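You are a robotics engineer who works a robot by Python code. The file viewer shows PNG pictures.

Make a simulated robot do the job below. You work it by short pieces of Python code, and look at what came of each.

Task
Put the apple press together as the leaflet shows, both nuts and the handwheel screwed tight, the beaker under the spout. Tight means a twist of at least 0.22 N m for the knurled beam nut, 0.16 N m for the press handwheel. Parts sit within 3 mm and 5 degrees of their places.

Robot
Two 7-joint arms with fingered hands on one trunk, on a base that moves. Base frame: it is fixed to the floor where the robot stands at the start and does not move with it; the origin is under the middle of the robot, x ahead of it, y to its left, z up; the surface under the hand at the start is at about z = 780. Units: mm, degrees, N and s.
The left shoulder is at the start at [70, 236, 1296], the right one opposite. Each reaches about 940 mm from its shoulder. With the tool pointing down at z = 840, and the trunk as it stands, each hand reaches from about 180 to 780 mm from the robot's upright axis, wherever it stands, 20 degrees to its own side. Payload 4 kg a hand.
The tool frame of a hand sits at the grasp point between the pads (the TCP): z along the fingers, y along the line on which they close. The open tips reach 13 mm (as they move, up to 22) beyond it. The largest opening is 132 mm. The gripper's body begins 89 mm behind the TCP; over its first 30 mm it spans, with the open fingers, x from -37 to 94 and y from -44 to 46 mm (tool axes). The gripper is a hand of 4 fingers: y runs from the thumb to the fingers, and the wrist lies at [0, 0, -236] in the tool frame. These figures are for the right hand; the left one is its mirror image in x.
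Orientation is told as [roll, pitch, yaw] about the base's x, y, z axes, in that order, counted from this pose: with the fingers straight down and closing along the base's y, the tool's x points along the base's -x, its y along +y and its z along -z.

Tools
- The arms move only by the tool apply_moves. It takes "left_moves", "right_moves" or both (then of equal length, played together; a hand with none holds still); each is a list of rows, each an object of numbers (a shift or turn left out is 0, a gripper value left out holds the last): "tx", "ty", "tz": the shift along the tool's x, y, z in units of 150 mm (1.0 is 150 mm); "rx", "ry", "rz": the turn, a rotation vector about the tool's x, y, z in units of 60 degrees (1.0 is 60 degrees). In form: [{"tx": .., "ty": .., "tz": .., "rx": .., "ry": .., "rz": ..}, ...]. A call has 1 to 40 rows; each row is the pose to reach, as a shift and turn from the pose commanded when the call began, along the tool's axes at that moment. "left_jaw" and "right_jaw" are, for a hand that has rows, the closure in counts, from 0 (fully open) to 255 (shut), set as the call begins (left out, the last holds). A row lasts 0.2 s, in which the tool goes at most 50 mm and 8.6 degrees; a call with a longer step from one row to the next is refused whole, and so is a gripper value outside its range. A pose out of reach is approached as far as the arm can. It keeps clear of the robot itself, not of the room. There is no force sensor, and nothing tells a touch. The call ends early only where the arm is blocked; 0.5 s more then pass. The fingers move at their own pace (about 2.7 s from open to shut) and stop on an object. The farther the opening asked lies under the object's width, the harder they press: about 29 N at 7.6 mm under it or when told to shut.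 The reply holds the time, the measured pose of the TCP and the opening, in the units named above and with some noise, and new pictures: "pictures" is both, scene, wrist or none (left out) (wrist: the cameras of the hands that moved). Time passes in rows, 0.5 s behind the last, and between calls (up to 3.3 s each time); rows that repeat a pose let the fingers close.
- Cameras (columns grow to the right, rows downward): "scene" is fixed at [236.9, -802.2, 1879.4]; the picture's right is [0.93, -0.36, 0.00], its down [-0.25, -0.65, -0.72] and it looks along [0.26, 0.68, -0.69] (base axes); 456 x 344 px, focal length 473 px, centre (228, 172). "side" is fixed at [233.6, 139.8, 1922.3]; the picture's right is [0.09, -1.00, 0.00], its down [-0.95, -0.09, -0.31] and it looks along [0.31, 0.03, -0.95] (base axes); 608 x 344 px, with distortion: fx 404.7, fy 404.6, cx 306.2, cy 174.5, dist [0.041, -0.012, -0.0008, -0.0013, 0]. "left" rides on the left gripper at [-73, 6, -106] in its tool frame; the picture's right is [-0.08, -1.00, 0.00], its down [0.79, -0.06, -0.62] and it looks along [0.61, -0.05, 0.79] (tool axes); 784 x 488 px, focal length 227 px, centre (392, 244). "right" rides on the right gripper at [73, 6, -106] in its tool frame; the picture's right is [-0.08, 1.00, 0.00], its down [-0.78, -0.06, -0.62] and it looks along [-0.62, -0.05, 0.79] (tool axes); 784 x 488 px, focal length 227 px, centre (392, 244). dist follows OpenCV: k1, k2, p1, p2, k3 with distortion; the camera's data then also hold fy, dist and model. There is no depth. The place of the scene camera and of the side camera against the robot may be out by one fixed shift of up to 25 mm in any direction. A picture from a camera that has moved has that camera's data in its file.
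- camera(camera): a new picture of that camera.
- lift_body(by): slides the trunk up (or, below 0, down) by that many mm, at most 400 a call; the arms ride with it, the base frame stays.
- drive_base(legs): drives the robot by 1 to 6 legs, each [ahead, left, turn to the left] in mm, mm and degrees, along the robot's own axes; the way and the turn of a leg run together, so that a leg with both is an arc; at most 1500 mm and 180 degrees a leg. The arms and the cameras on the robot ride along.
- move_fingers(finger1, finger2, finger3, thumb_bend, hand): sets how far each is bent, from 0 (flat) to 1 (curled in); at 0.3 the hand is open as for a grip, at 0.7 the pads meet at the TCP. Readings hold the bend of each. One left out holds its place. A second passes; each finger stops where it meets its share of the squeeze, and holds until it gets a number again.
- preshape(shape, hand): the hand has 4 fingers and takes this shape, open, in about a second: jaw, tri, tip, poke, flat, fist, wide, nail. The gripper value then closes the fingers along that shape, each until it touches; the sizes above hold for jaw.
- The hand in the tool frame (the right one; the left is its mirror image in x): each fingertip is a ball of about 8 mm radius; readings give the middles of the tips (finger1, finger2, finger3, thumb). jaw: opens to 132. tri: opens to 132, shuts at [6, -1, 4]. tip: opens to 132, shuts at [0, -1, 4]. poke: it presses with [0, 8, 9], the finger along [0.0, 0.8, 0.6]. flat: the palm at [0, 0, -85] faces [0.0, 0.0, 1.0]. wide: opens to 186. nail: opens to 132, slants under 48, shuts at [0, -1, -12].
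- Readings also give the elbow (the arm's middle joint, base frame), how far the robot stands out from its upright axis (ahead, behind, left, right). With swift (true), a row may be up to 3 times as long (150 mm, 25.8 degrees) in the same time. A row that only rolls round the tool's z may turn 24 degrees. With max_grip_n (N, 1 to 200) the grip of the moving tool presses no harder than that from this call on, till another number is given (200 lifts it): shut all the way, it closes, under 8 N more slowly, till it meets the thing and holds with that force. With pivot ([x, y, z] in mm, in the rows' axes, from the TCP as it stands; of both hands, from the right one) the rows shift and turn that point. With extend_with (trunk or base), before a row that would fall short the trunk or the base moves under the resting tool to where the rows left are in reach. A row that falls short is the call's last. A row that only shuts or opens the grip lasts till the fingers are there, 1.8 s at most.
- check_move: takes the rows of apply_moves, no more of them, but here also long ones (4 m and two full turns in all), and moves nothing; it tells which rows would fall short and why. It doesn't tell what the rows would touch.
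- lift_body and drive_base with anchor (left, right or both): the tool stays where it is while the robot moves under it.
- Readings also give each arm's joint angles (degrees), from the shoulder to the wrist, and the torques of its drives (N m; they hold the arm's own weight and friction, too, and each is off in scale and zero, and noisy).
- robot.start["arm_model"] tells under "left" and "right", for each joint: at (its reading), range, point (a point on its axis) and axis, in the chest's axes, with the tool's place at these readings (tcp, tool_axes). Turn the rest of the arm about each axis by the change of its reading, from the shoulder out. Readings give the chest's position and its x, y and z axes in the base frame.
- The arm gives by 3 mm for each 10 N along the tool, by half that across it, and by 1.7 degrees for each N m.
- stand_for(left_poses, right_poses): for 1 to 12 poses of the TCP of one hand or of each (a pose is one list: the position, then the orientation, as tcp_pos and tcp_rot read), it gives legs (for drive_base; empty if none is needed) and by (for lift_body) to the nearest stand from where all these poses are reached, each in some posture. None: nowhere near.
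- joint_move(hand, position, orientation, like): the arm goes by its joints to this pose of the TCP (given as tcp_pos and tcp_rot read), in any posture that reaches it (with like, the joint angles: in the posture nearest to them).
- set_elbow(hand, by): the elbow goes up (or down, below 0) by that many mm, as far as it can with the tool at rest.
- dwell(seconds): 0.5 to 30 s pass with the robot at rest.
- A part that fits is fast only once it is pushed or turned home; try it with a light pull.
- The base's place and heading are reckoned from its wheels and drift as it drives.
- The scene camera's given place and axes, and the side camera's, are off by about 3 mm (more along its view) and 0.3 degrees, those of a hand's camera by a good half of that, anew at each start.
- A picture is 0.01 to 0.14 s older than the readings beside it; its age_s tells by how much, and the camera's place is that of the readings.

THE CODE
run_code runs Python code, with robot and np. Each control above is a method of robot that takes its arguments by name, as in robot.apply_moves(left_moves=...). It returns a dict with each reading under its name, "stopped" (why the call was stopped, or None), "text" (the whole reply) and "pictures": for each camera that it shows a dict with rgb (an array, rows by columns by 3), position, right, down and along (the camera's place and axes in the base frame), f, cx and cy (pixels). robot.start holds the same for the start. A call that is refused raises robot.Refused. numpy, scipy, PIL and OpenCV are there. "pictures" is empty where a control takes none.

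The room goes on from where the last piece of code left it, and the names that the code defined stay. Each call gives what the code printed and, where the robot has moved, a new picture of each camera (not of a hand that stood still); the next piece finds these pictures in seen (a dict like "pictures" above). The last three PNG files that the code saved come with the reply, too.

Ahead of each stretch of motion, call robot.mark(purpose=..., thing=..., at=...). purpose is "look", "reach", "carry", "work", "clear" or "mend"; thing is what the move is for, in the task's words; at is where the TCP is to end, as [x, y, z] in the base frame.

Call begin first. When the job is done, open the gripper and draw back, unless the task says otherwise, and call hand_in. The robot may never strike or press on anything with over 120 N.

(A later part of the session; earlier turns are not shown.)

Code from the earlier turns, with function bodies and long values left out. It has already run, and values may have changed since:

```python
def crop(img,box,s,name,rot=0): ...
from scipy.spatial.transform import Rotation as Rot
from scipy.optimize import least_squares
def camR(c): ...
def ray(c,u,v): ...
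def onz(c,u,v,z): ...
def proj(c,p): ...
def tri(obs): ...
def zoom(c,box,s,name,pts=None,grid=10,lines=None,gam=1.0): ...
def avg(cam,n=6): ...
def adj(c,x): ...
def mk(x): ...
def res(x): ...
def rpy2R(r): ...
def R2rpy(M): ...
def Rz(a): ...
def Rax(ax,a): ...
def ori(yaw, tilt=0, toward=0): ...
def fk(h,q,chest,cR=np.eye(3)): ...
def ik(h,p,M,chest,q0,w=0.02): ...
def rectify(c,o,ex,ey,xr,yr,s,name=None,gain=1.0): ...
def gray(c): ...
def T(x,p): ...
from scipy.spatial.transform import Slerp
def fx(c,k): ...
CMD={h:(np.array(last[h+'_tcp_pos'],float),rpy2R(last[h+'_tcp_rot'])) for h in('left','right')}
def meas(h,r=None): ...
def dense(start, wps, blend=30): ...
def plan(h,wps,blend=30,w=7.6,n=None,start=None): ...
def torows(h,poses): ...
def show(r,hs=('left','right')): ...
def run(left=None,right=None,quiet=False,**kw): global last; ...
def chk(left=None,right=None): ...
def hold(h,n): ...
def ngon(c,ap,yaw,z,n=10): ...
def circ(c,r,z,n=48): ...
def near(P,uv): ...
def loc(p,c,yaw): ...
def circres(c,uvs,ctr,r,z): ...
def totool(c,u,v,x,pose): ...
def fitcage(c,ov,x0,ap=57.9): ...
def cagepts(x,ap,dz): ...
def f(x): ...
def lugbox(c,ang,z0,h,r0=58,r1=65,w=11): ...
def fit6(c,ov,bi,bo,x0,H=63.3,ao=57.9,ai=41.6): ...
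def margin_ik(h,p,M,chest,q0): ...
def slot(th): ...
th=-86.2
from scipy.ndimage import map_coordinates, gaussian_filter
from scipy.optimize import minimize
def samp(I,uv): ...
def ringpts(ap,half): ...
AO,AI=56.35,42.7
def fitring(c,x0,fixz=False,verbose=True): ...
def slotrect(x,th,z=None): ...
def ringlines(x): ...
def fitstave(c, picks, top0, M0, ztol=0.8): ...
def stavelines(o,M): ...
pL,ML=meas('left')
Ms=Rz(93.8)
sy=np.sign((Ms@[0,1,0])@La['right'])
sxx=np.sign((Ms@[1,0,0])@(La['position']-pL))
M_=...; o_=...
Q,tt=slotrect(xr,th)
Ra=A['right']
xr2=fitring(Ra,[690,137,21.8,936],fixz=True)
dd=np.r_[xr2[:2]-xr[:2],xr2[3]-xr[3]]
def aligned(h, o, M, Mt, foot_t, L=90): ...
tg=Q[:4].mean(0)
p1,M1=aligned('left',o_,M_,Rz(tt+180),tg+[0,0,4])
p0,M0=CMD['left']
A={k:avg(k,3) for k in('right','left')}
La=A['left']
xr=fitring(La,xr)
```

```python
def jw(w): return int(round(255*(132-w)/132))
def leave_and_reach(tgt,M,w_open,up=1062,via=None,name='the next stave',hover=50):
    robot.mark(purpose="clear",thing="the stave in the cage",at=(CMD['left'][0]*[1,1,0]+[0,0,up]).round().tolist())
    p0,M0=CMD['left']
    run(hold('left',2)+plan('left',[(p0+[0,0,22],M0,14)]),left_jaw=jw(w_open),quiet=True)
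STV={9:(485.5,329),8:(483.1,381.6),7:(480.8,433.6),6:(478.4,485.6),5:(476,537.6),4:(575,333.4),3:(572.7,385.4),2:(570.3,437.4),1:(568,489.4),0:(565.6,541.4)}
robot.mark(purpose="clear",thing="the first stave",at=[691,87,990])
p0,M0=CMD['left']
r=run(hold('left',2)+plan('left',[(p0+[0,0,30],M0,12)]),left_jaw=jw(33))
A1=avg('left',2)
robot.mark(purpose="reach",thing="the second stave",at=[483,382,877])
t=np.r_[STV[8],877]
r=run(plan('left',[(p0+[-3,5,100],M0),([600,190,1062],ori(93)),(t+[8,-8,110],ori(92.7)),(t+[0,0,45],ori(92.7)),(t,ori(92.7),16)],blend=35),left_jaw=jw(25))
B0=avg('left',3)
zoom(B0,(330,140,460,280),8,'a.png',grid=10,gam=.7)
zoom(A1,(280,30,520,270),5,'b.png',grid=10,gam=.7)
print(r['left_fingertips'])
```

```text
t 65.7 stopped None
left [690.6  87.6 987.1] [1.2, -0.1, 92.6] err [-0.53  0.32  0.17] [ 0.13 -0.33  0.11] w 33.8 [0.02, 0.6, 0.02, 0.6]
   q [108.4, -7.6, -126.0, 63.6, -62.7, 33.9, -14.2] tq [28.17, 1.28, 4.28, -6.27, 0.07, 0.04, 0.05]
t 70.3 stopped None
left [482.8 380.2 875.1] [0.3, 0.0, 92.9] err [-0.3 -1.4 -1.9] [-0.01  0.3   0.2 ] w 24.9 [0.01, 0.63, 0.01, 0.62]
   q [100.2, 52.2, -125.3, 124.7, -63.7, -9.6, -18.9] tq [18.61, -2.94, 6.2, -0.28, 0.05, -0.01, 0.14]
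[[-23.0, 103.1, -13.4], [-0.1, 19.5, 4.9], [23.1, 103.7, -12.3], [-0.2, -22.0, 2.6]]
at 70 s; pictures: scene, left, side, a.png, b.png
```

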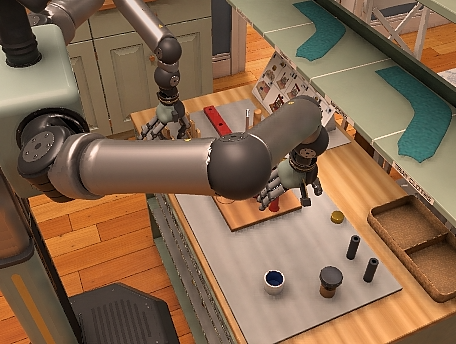

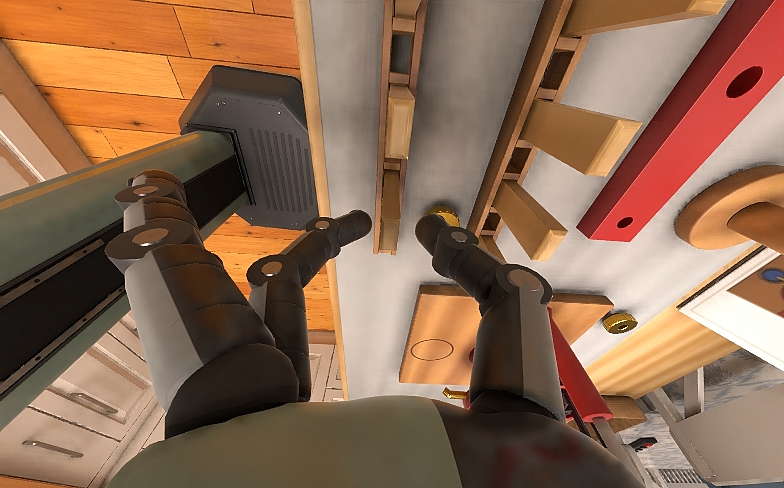

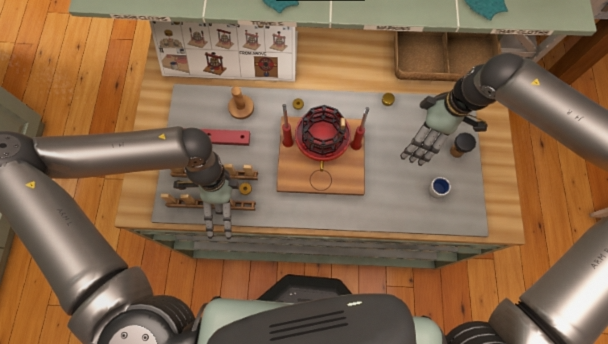

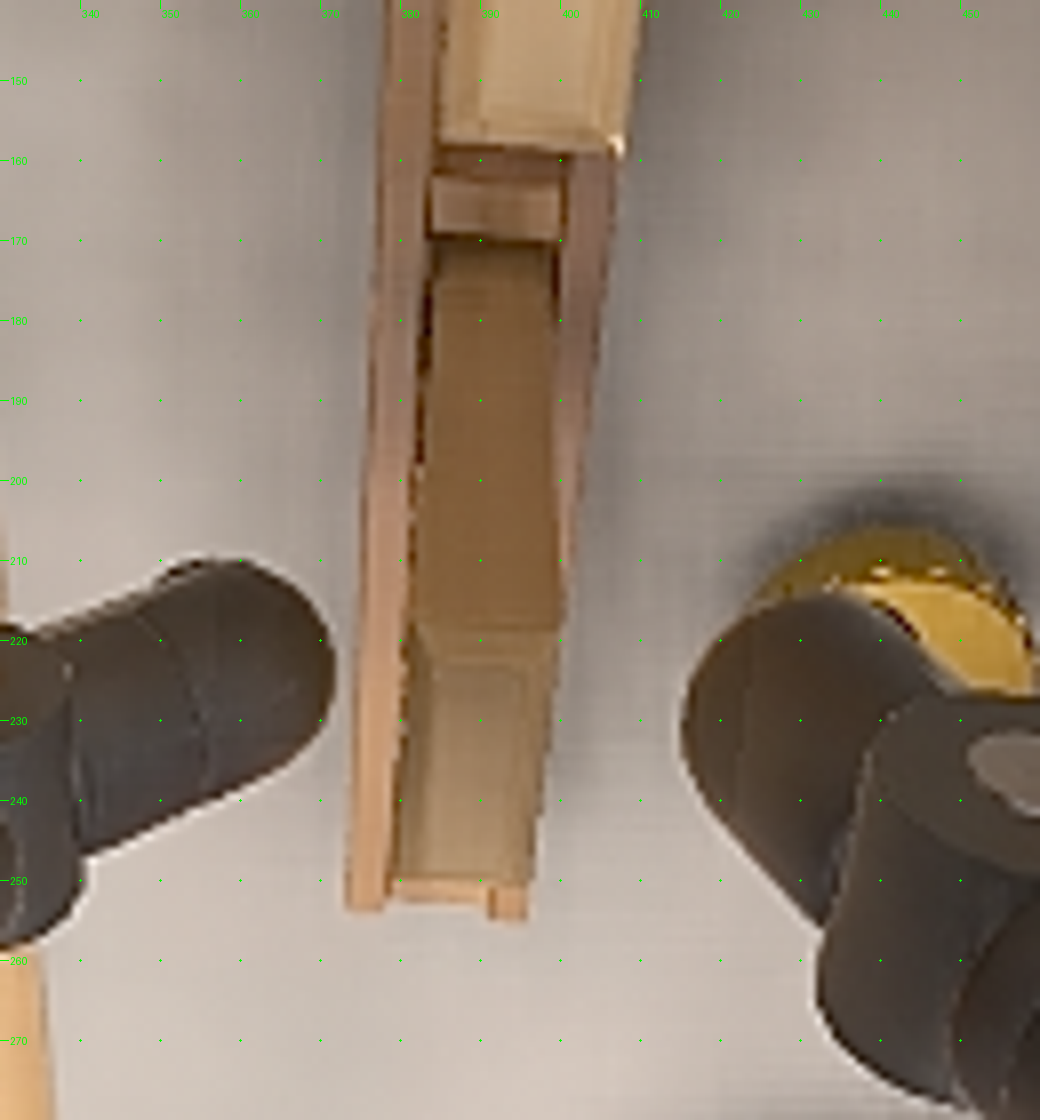

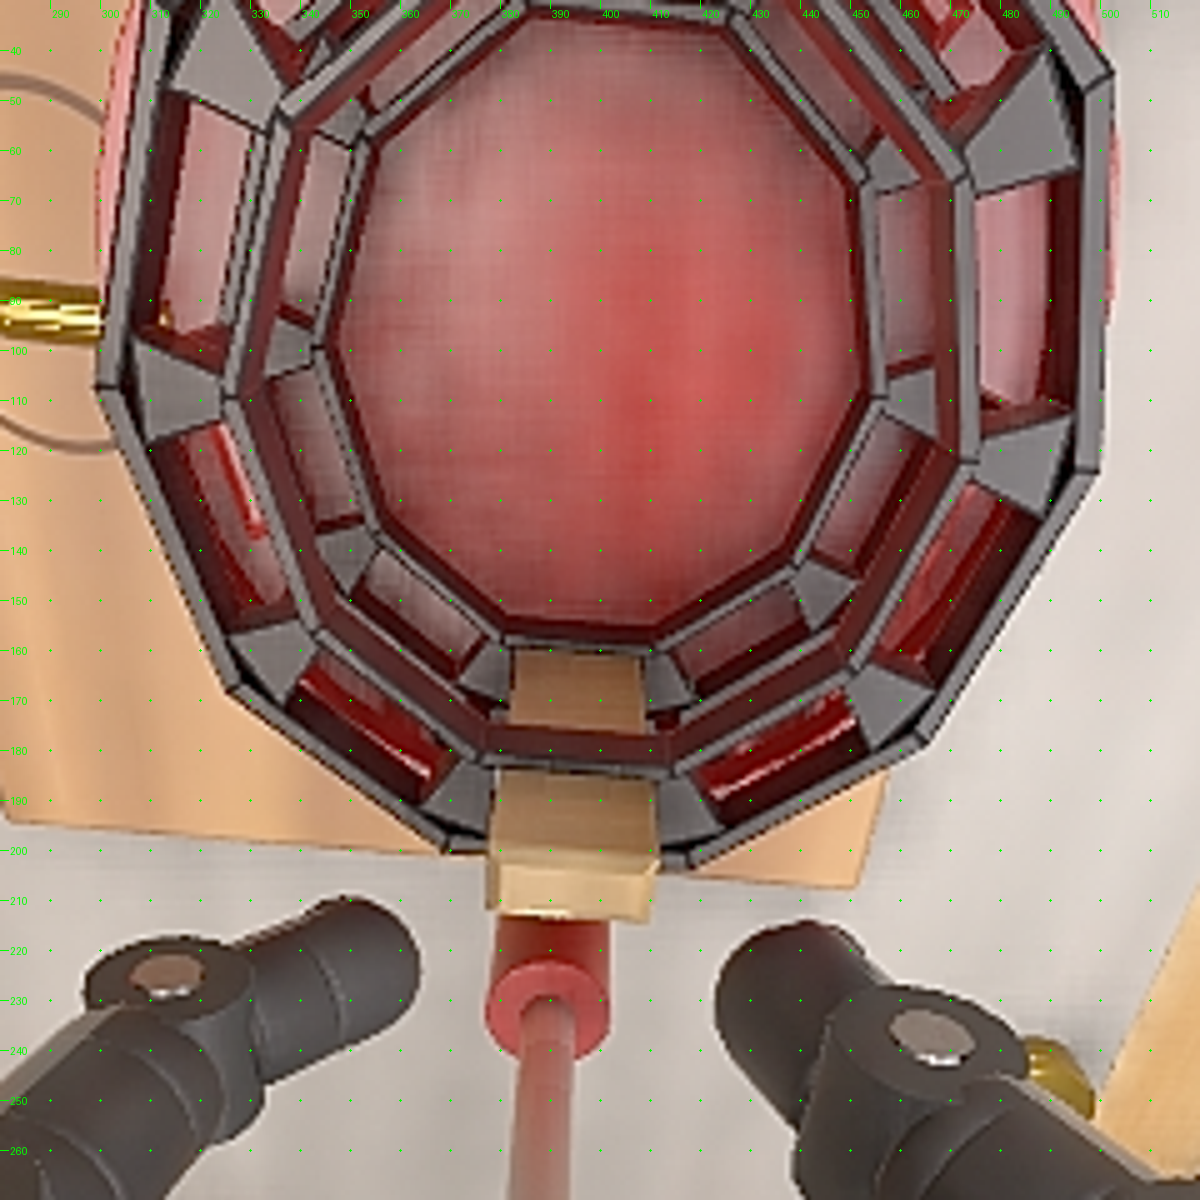

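```python
def carry(th,psi,shift=(0,0,0),zh=1029,jaw=243,Mh=None,off=(0,0,0)):
    p0,M0=CMD['left'];p0=p0+shift
    r=run([(p0,M0)]*3,left_jaw=jaw,max_grip_n=15,quiet=True);print('grip',r['left_width'],r['left_fingertips'])
    if not 4<r['left_width']<13: return None
    sp=slot(th);Mh=ori(psi) if Mh is None else Mh
    robot.mark(purpose="carry",thing="a stave into the cage",at=[round(sp[0]),round(sp[1]),958])
    e=np.r_[sp[:2],0]+off
    sl=Slerp([0,1],Rot.from_matrix([M0,Mh]))
    r=run(plan('left',[(p0+[0,0,25],M0,14),(np.r_[p0[:2],1000],M0),([600,215,1068],sl(.6).as_matrix()),(e+[0,0,1066],Mh),(e+[0,0,zh],Mh,18)],blend=35))
    print(r['left_fingertips']);return r
def look(th,x0=None,box=(330,130,460,270),s=9):
    global La,Ra,xr,Q,tt
    La=avg('left',3);Ra=avg('right',3)
    xr=fitring(La,[690,137,21.3,937] if x0 is None else x0);Q,tt=slotrect(xr,th);print('slot',Q[:4].mean(0),tt)
    zoom(La,box,s,'a.png',grid=10,gam=.75,lines=[Q])
    zoom(Ra,(340,240,470,380),6,'b.png',grid=10,gam=.7)
th=-50.4
if carry(th,th+90,shift=(-1.3,0,0)): look(th)
```

```text
grip 9.3 [[-23.0, 103.1, -13.4], [0.1, 12.6, 5.1], [23.1, 103.7, -12.3], [-0.3, -14.1, 3.5]]
t 76.1 stopped None
left [ 720.7   98.6 1028.8] [0.0, 0.1, 39.7] err [-0.85 -0.36 -0.2 ] [-0.06  0.08  0.1 ] w 7.0 [0.12, 0.69, 0.13, 0.67]
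   q [111.1, -8.8, -127.9, 57.1, -65.0, 39.2, -72.7] tq [30.25, 1.42, 3.76, -6.02, 0.31, -0.07, 0.04]
[[-23.5, 90.6, -3.4], [-0.5, 10.6, 4.2], [22.9, 90.5, -1.9], [0.5, -12.7, 3.5]]
ring [690.39 136.35  20.77 937.69] score 71.9
slot [721.26  97.91 937.69] -51.2339661544392
at 76 s; pictures: scene, left, side, a.png, b.png
```

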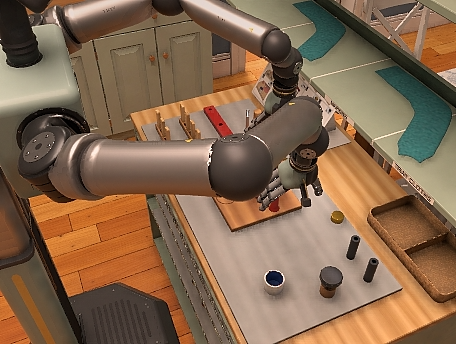

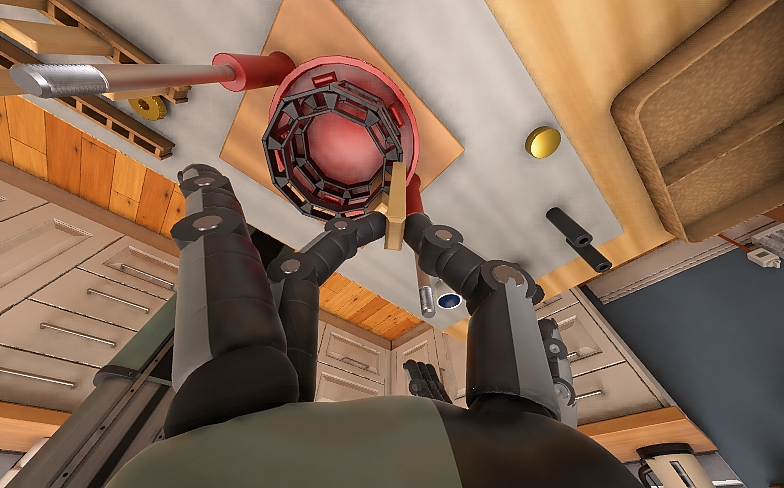

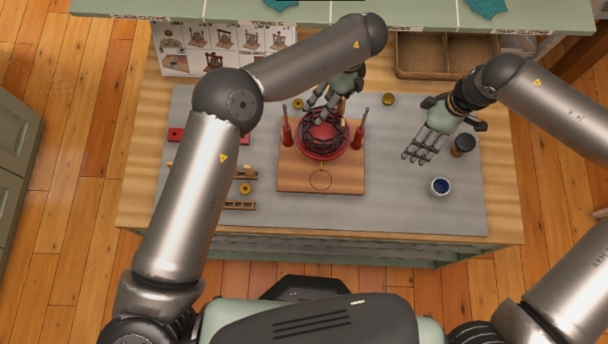

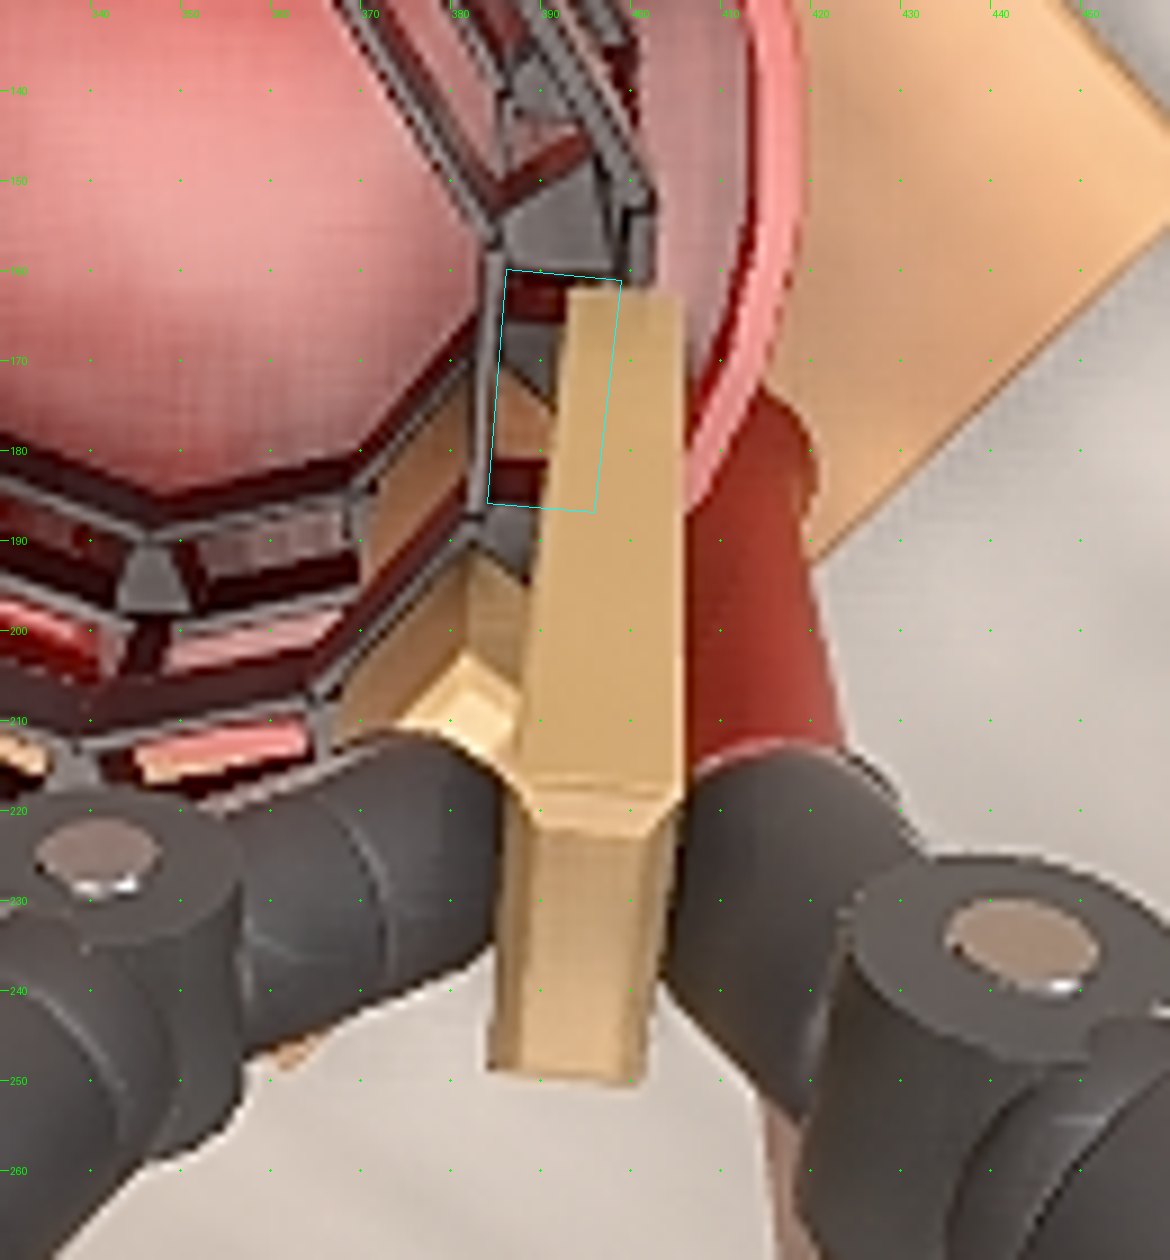

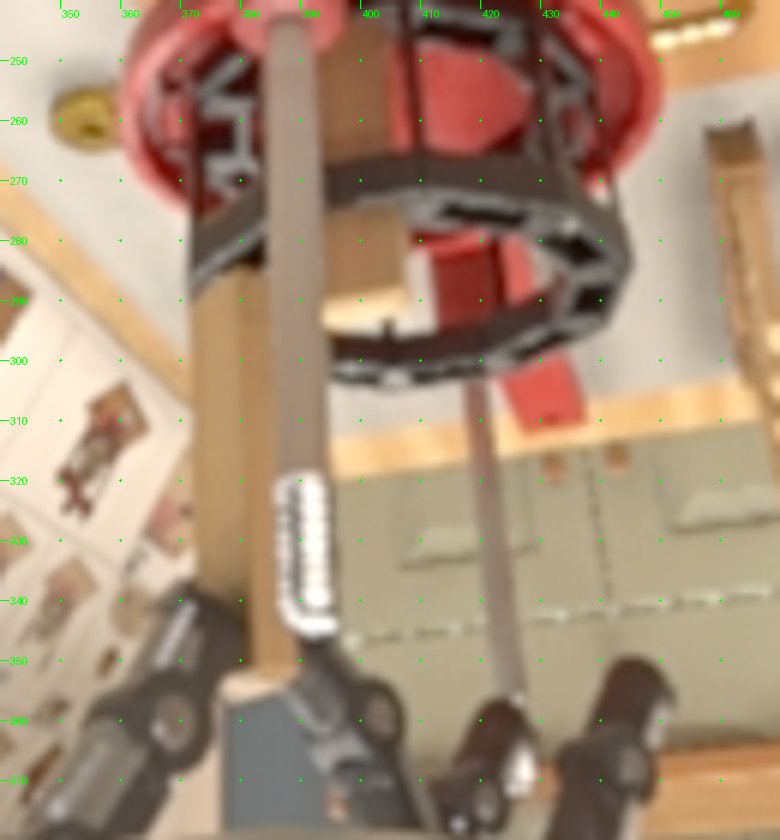

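```python
def stave_thick(bl,br,tl,tr,fl=None,fr=None,ztop=6,psi=None):
    global o_,M_,Ms
    pL,ML=meas('left')
    Ms=Rz(tt)
    sxx=np.sign((Ms@[1,0,0])@La['right']);sy=np.sign((Ms@[0,1,0])@(La['position']-pL))
    pk=[((-5*sxx,11*sy,-88),bl),((5*sxx,11*sy,-88),br),((-5*sxx,11*sy,-2),tl),((5*sxx,11*sy,-2),tr)]
    if fl: pk+=[((-5*sxx,-11*sy,-2),fl),((5*sxx,-11*sy,-2),fr)]
    o_,M_=fitstave(La,pk,pL+[0,0,ztop],Ms,ztol=1.2)
    print('foot offset',Rz(-tt)@(o_+M_@[0,0,-90]-Q[:4].mean(0)))
    dd=np.r_[xr2[:2]-xr[:2],xr2[3]-xr[3]]
    zoom(Ra,(340,240,470,380),7,'b.png',grid=10,gam=.7,lines=stavelines(o_+dd,M_))
stave_thick((393,162.2),(405.7,163),(387.3,217),(406.2,218.3),(384,249),(401.5,250.3))
xa=fitring(A1,xr)
for z in(956,958,960,962): print(z,[(Rz(86.5)@(onz(A1,u,v,z)-np.r_[xa[:2],z]))[:2] for u,v in[(377.3,201),(411.5,203),(377,212),(410,214.3)]])
zoom(A1,(365,150,425,225),14,'a.png',gam=.8)
```

```text
stave top [ 724.15   97.96 1034.93] bottom [726.83  95.35 945.01] rot [-1.67 -1.7   0.48] res [ 0.27 -0.24 -0.34  0.21 -0.12 -0.3  -0.07  0.25  0.37 -0.12 -0.12  0.19]
foot offset [5.48 2.74 7.32]
ring [689.93 136.93  20.92 938.32] score 78.7
956 [array([ 48.85, -11.23]), array([48.66, 11.9 ]), array([ 57.33, -11.26]), array([57.46, 11.85])]
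958 [array([ 47.82, -11.11]), array([47.63, 11.69]), array([ 56.18, -11.14]), array([56.3 , 11.64])]
960 [array([ 46.79, -10.98]), array([46.61, 11.48]), array([ 55.03, -11.01]), array([55.15, 11.43])]
962 [array([ 45.76, -10.86]), array([45.58, 11.27]), array([ 53.87, -10.89]), array([54.  , 11.23])]
at 76 s; pictures: b.png, a.png
```

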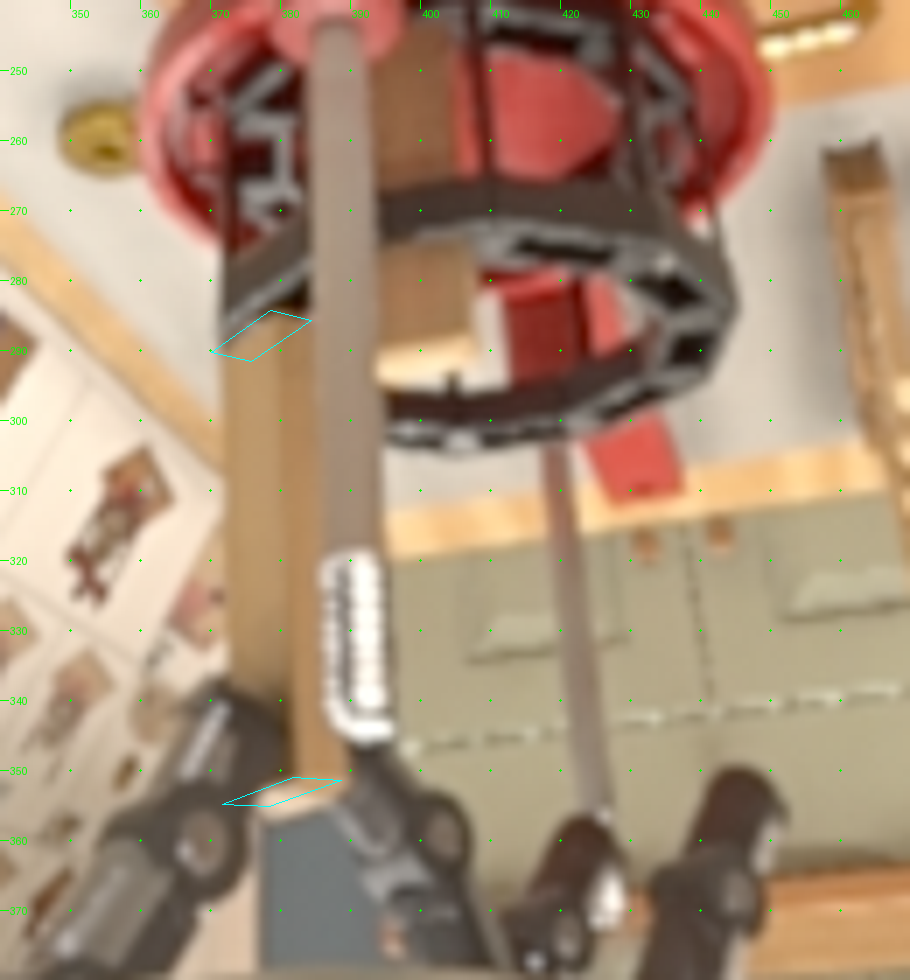

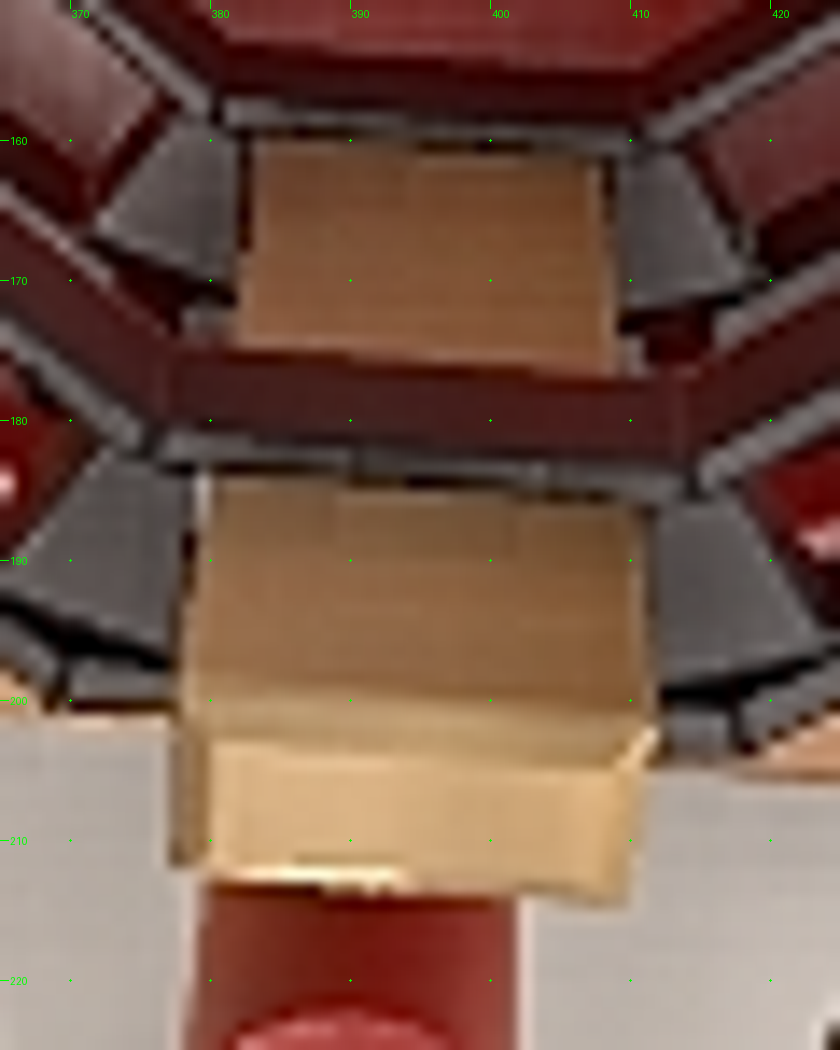

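```python
def insert(depth=64.3):
    global La,Ra
    tg=Q[:4].mean(0)
    p1,M1=aligned('left',o_,M_,Ms,tg+[0,0,4])
    r=run(plan('left',[(p1,M1,6),(p1+[0,0,-12],M1,6),(p1+[0,0,-42],M1,13),(p1+[0,0,-4-depth],M1,8)],blend=1.5))
    La=avg('left',2);Ra=avg('right',3)
    zoom(La,(300,120,470,280),6,'a.png',grid=10,gam=.7)
    zoom(Ra,(340,220,470,360),6,'b.png',grid=10,gam=.7)
    print(r['left_fingertips'])
insert()
```

```text
t 78.6 stopped None
left [719.7 100.5 957.1] [2.6, 0.1, 39.2] err [ 1.21  1.39 -0.48] [0.28 0.03 0.07] w 7.0 [0.12, 0.69, 0.13, 0.67]
   q [101.6, -12.1, -129.4, 49.4, -65.9, 35.7, -76.4] tq [31.13, 0.31, 2.76, -5.75, 0.12, -0.18, 0.17]
[[-23.5, 90.6, -3.4], [-0.5, 10.6, 4.2], [22.9, 90.5, -1.9], [0.5, -12.7, 3.5]]
at 79 s; pictures: scene, left, side, a.png, b.png
```

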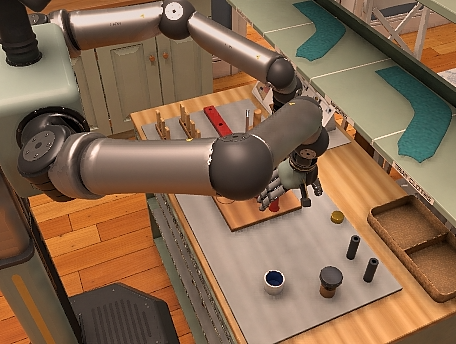

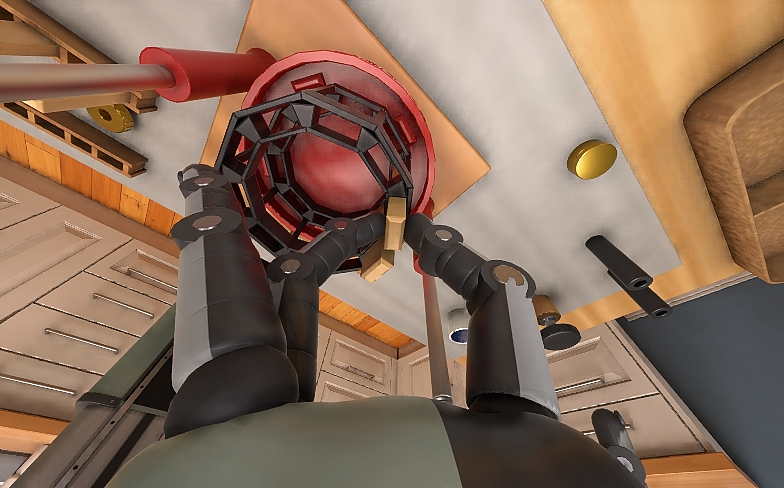

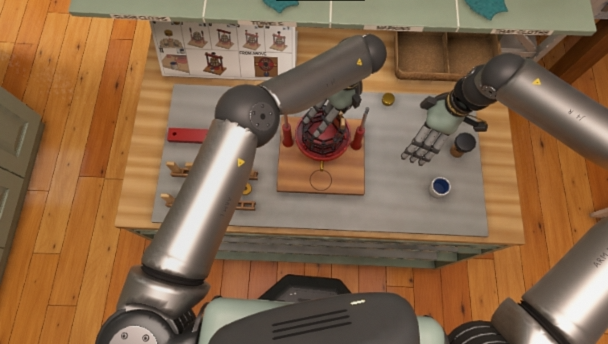

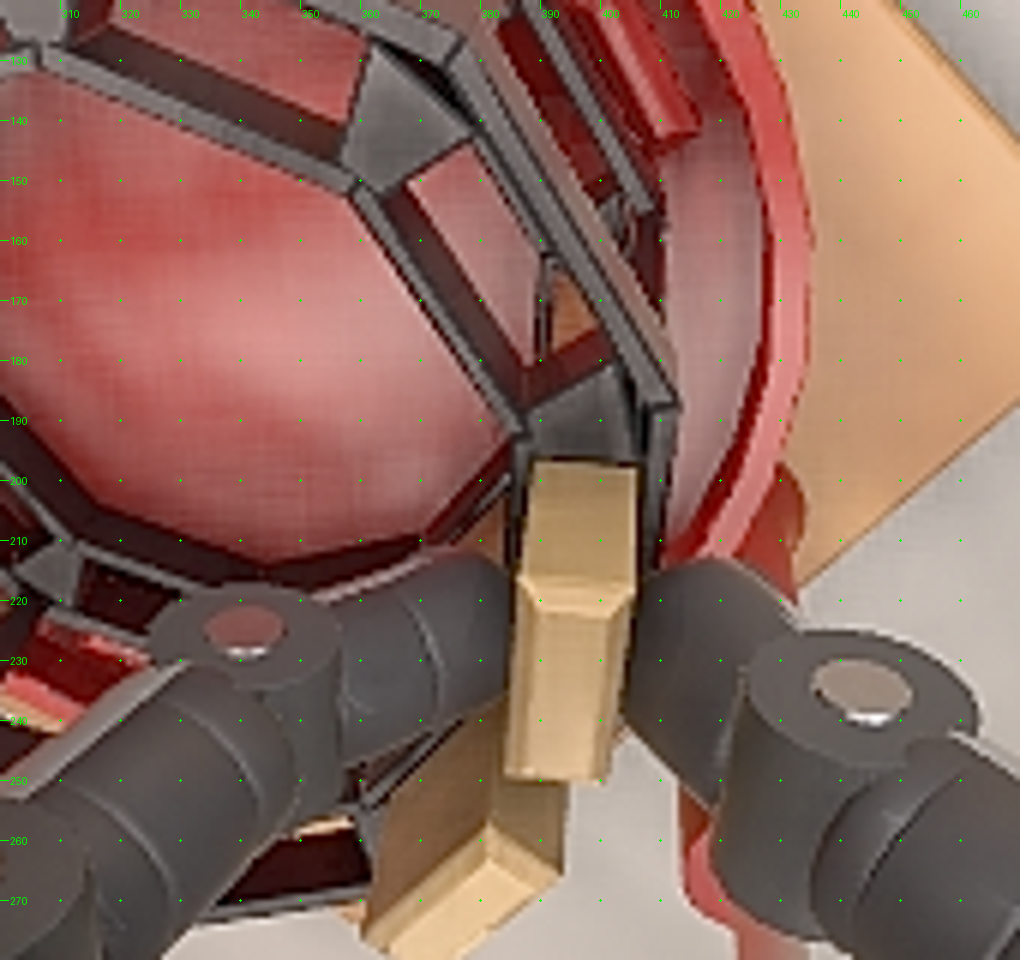

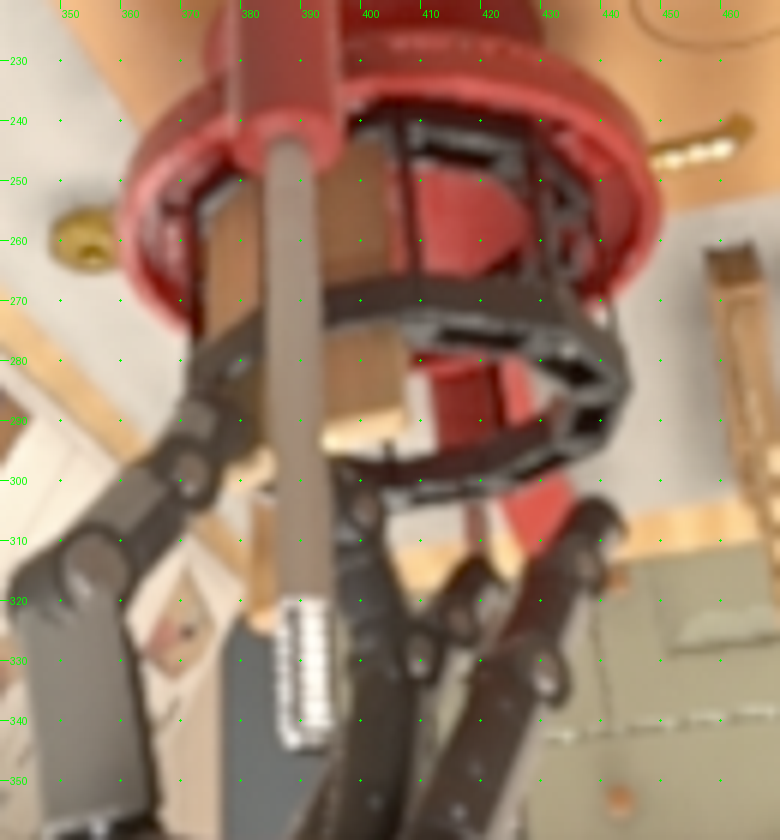

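```python
def nextstave(i,name,Mp=None,z=877,off=(-1,0,0)):
    global B0
    Mp=ori(92.7) if Mp is None else Mp
    p0,M0=CMD['left'];t=np.r_[STV[i],z]+off
    robot.mark(purpose="clear",thing="the stave in the cage",at=(p0+[0,0,28]).round().tolist())
    pre=hold('left',2)
    sl=Slerp([0,1],Rot.from_matrix([M0,Mp]))
    robot.mark(purpose="reach",thing=name,at=t.round().tolist())
    pl=plan('left',[(p0+[0,0,25],M0,14),(np.r_[p0[:2],1068],M0),([600,215,1066],sl(.5).as_matrix()),(t+[8,-8,110],Mp),(t+[0,0,45],Mp),(t,Mp,16)],blend=30)
    r=run(pre+pl,left_jaw=jw(25))
    B0=avg('left',2);zoom(B0,(330,140,460,280),7,'a.png',grid=10,gam=.7)
    zoom(avg('right',3),(340,220,470,360),6,'b.png',grid=10,gam=.7)
nextstave(7,'the third stave')
```

```text
t 85.0 stopped None
left [480.5 433.8 878. ] [0.2, -0.2, 92.5] err [0.7 0.2 1. ] [ 0.19  0.21 -0.2 ] w 23.2 [0.01, 0.62, 0.02, 0.63]
   q [98.8, 62.1, -122.7, 123.7, -66.8, -10.2, -29.0] tq [16.25, -3.07, 6.0, 0.06, 0.02, 0.0, 0.19]
at 85 s; pictures: scene, left, side, a.png, b.png
```

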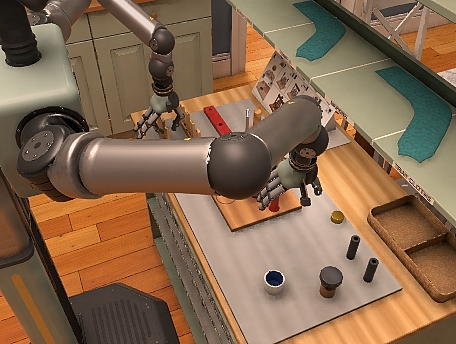

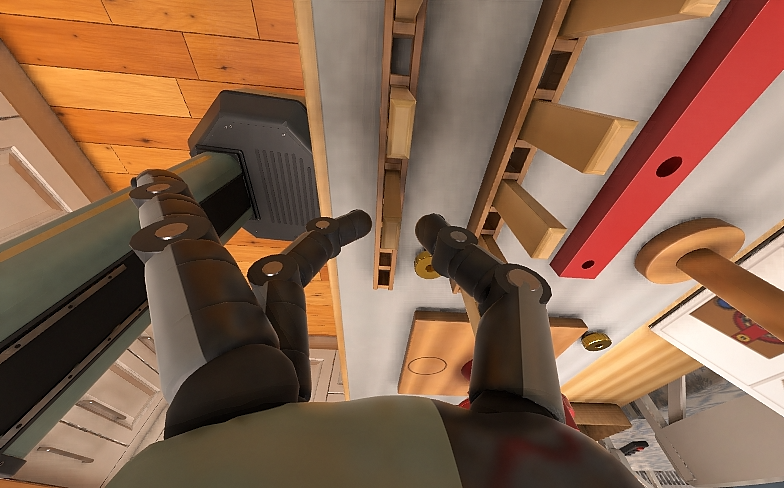

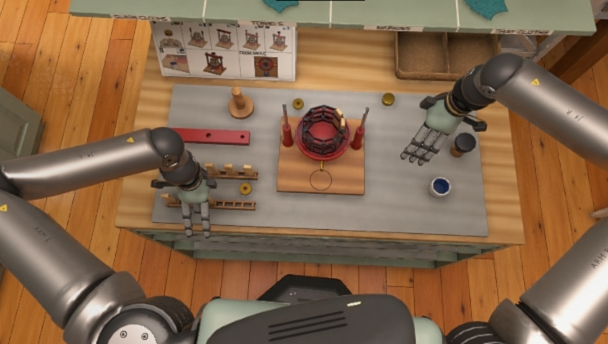

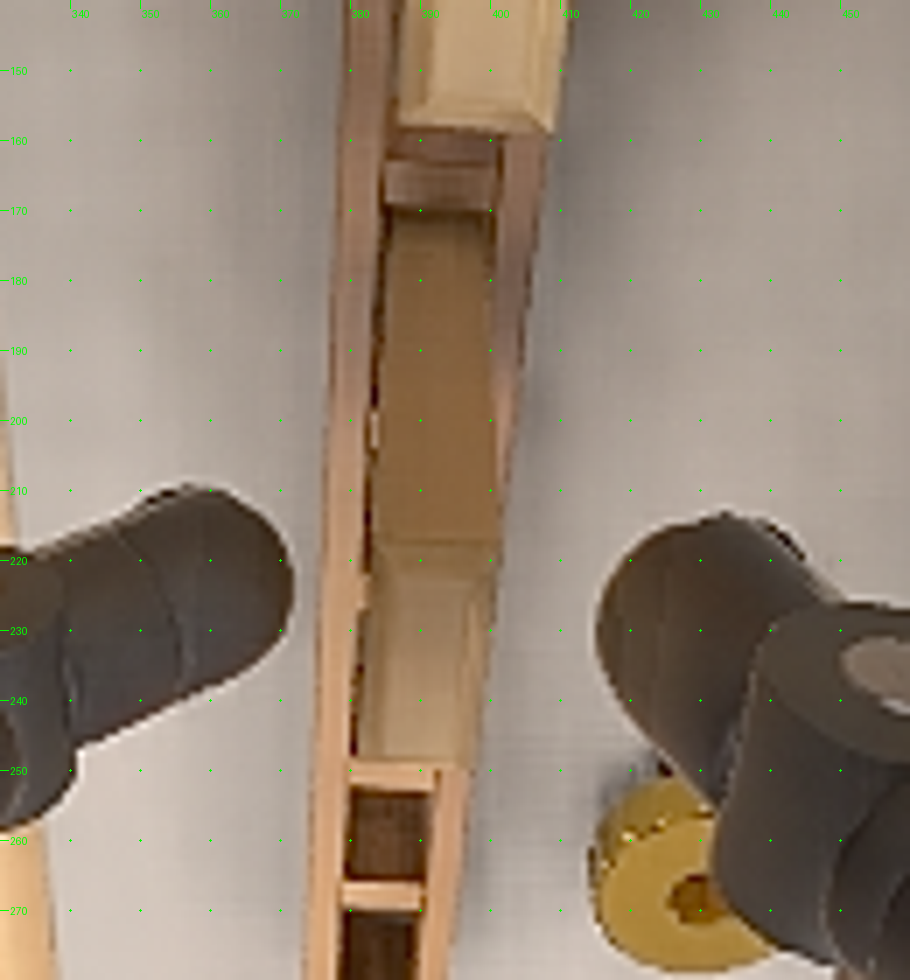

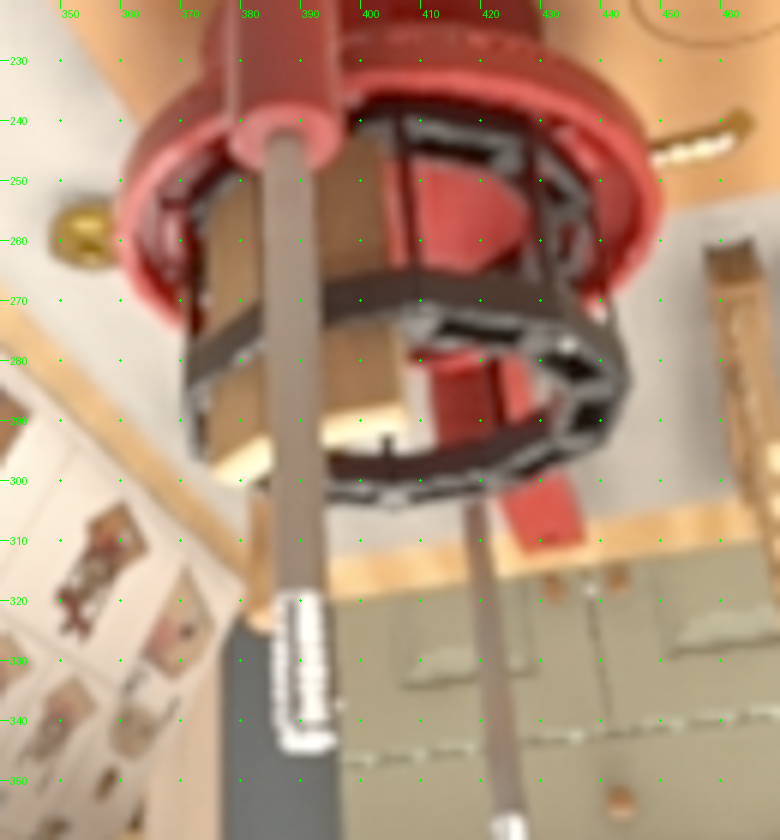

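```python
CC=np.array([690.2,136.6])
def carry2(th,psi,shift=(0,0,0),**k):
    if carry(th,psi,shift=shift,Mh=rpy2R([2.2,0,psi]),off=Rz(psi)@[-1.2,2.6,0],**k): look(th)
th=-15;carry2(th,th+90,shift=(-.7,0,0))
```

```text
grip 8.7 [[-23.2, 88.9, -1.8], [0.4, 10.3, 4.3], [22.9, 85.0, 1.1], [0.3, -13.0, 2.2]]
t 91.7 stopped None
left [ 736.4  123.3 1027.7] [2.3, 0.2, 75.1] err [ 1.21 -0.   -1.3 ] [-0.17  0.15  0.1 ] w 8.8 [0.16, 0.69, 0.26, 0.67]
   q [108.5, -10.1, -130.5, 48.3, -69.3, 43.7, -45.8] tq [30.52, 0.86, 1.98, -7.3, 0.09, 0.01, 0.11]
[[-22.5, 88.1, -0.8], [0.4, 10.3, 4.3], [22.2, 77.8, 4.3], [0.3, -13.0, 2.2]]
ring [689.69 137.21  21.08 936.95] score 71.4
slot [737.33 124.52 936.95] -14.922718097944394
at 92 s; pictures: scene, left, side, a.png, b.png
```

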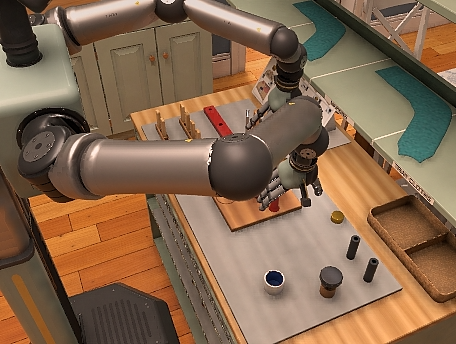

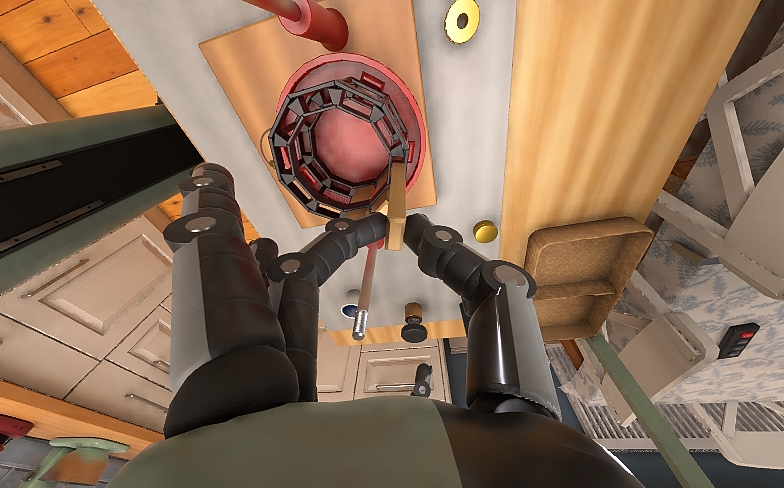

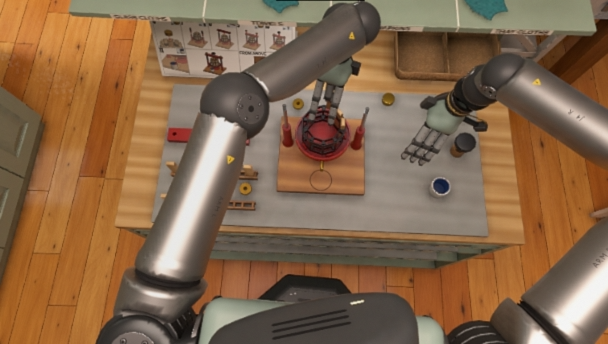

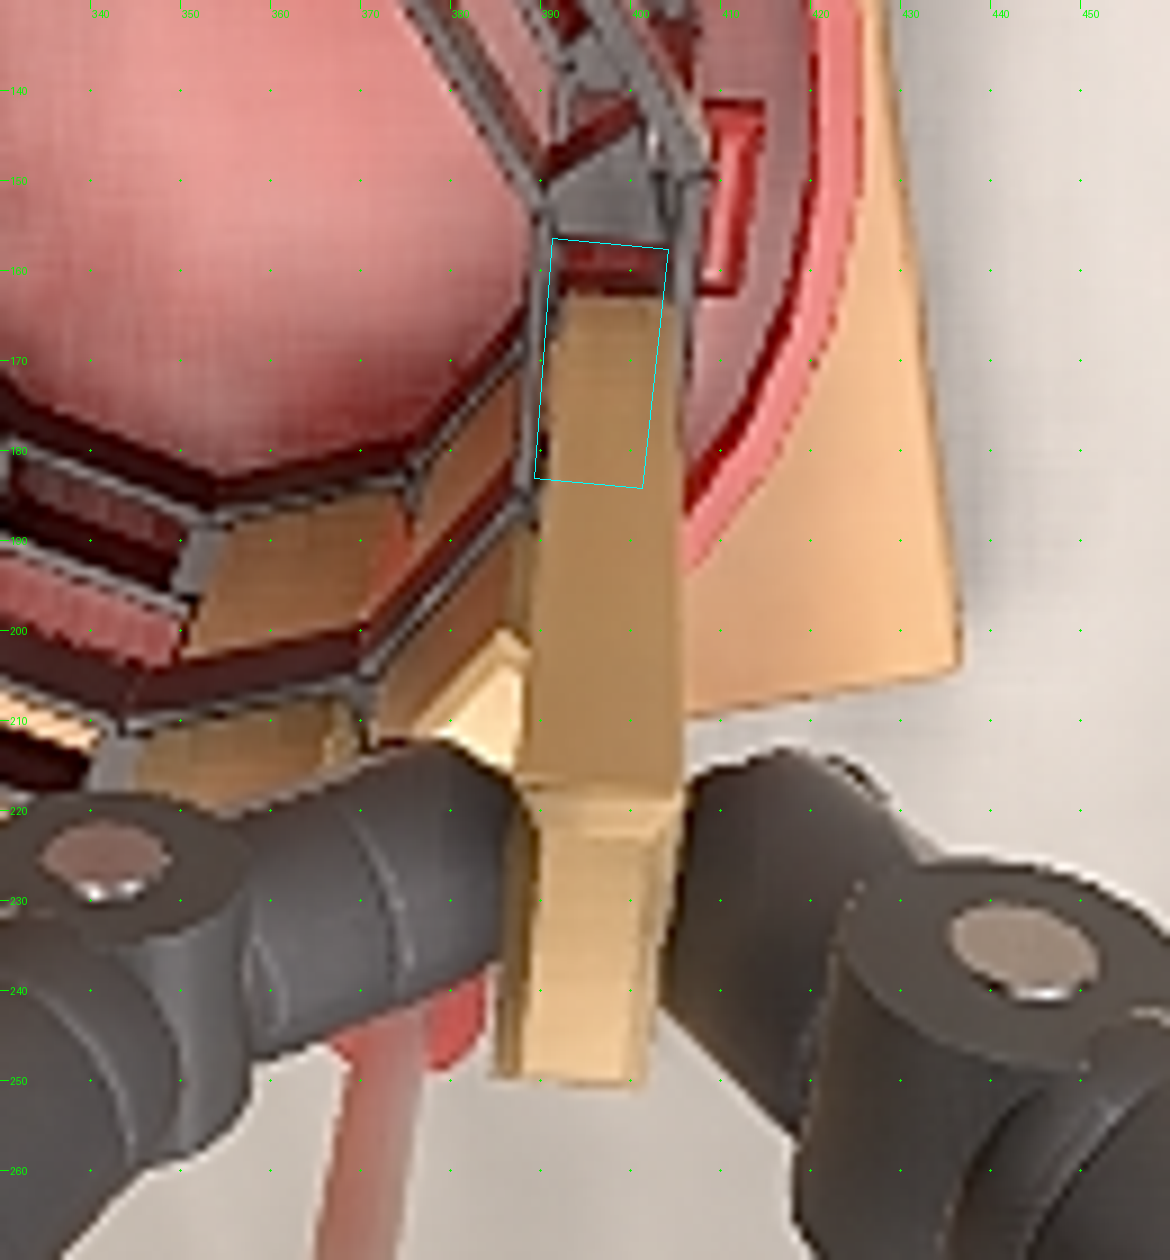

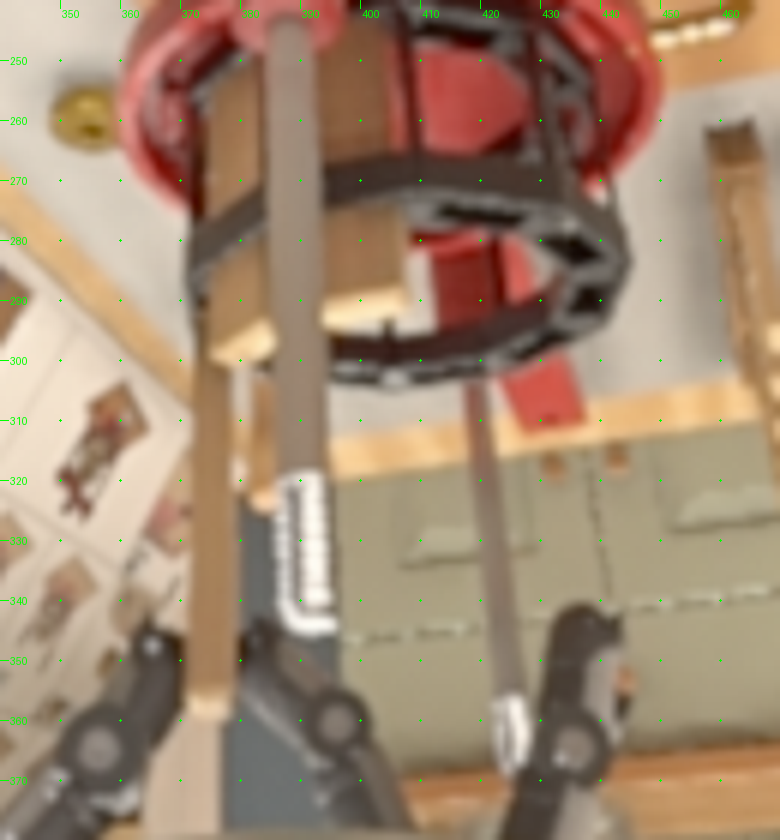

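```python
stave_thick((392.6,162.5),(404.8,163.3),(387.5,216.5),(406.2,217.8),(384.7,249.5),(402,250.5))
insert()
```

```text
stave top [ 738.81  123.76 1034.02] bottom [738.12 123.33 944.03] rot [-0.27  0.44  0.24] res [ 0.   -0.11 -0.04  0.15 -0.3  -0.07  0.16  0.23  0.13 -0.3   0.04  0.09]
foot offset [ 1.07 -0.95  7.07]
t 93.8 stopped None
left [733.3 125.9 957.3] [2.0, -0.3, 74.7] err [-0.46  1.8  -0.31] [-0.04  0.17 -0.06] w 8.8 [0.16, 0.69, 0.26, 0.67]
   q [101.7, -9.3, -130.2, 49.2, -64.9, 36.5, -43.5] tq [31.28, 0.34, 3.12, -5.88, 0.2, -0.07, 0.22]
[[-22.5, 88.1, -0.8], [0.4, 10.3, 4.3], [22.2, 77.8, 4.3], [-0.1, -13.9, 2.4]]
at 94 s; pictures: scene, left, side, a.png, b.png
```

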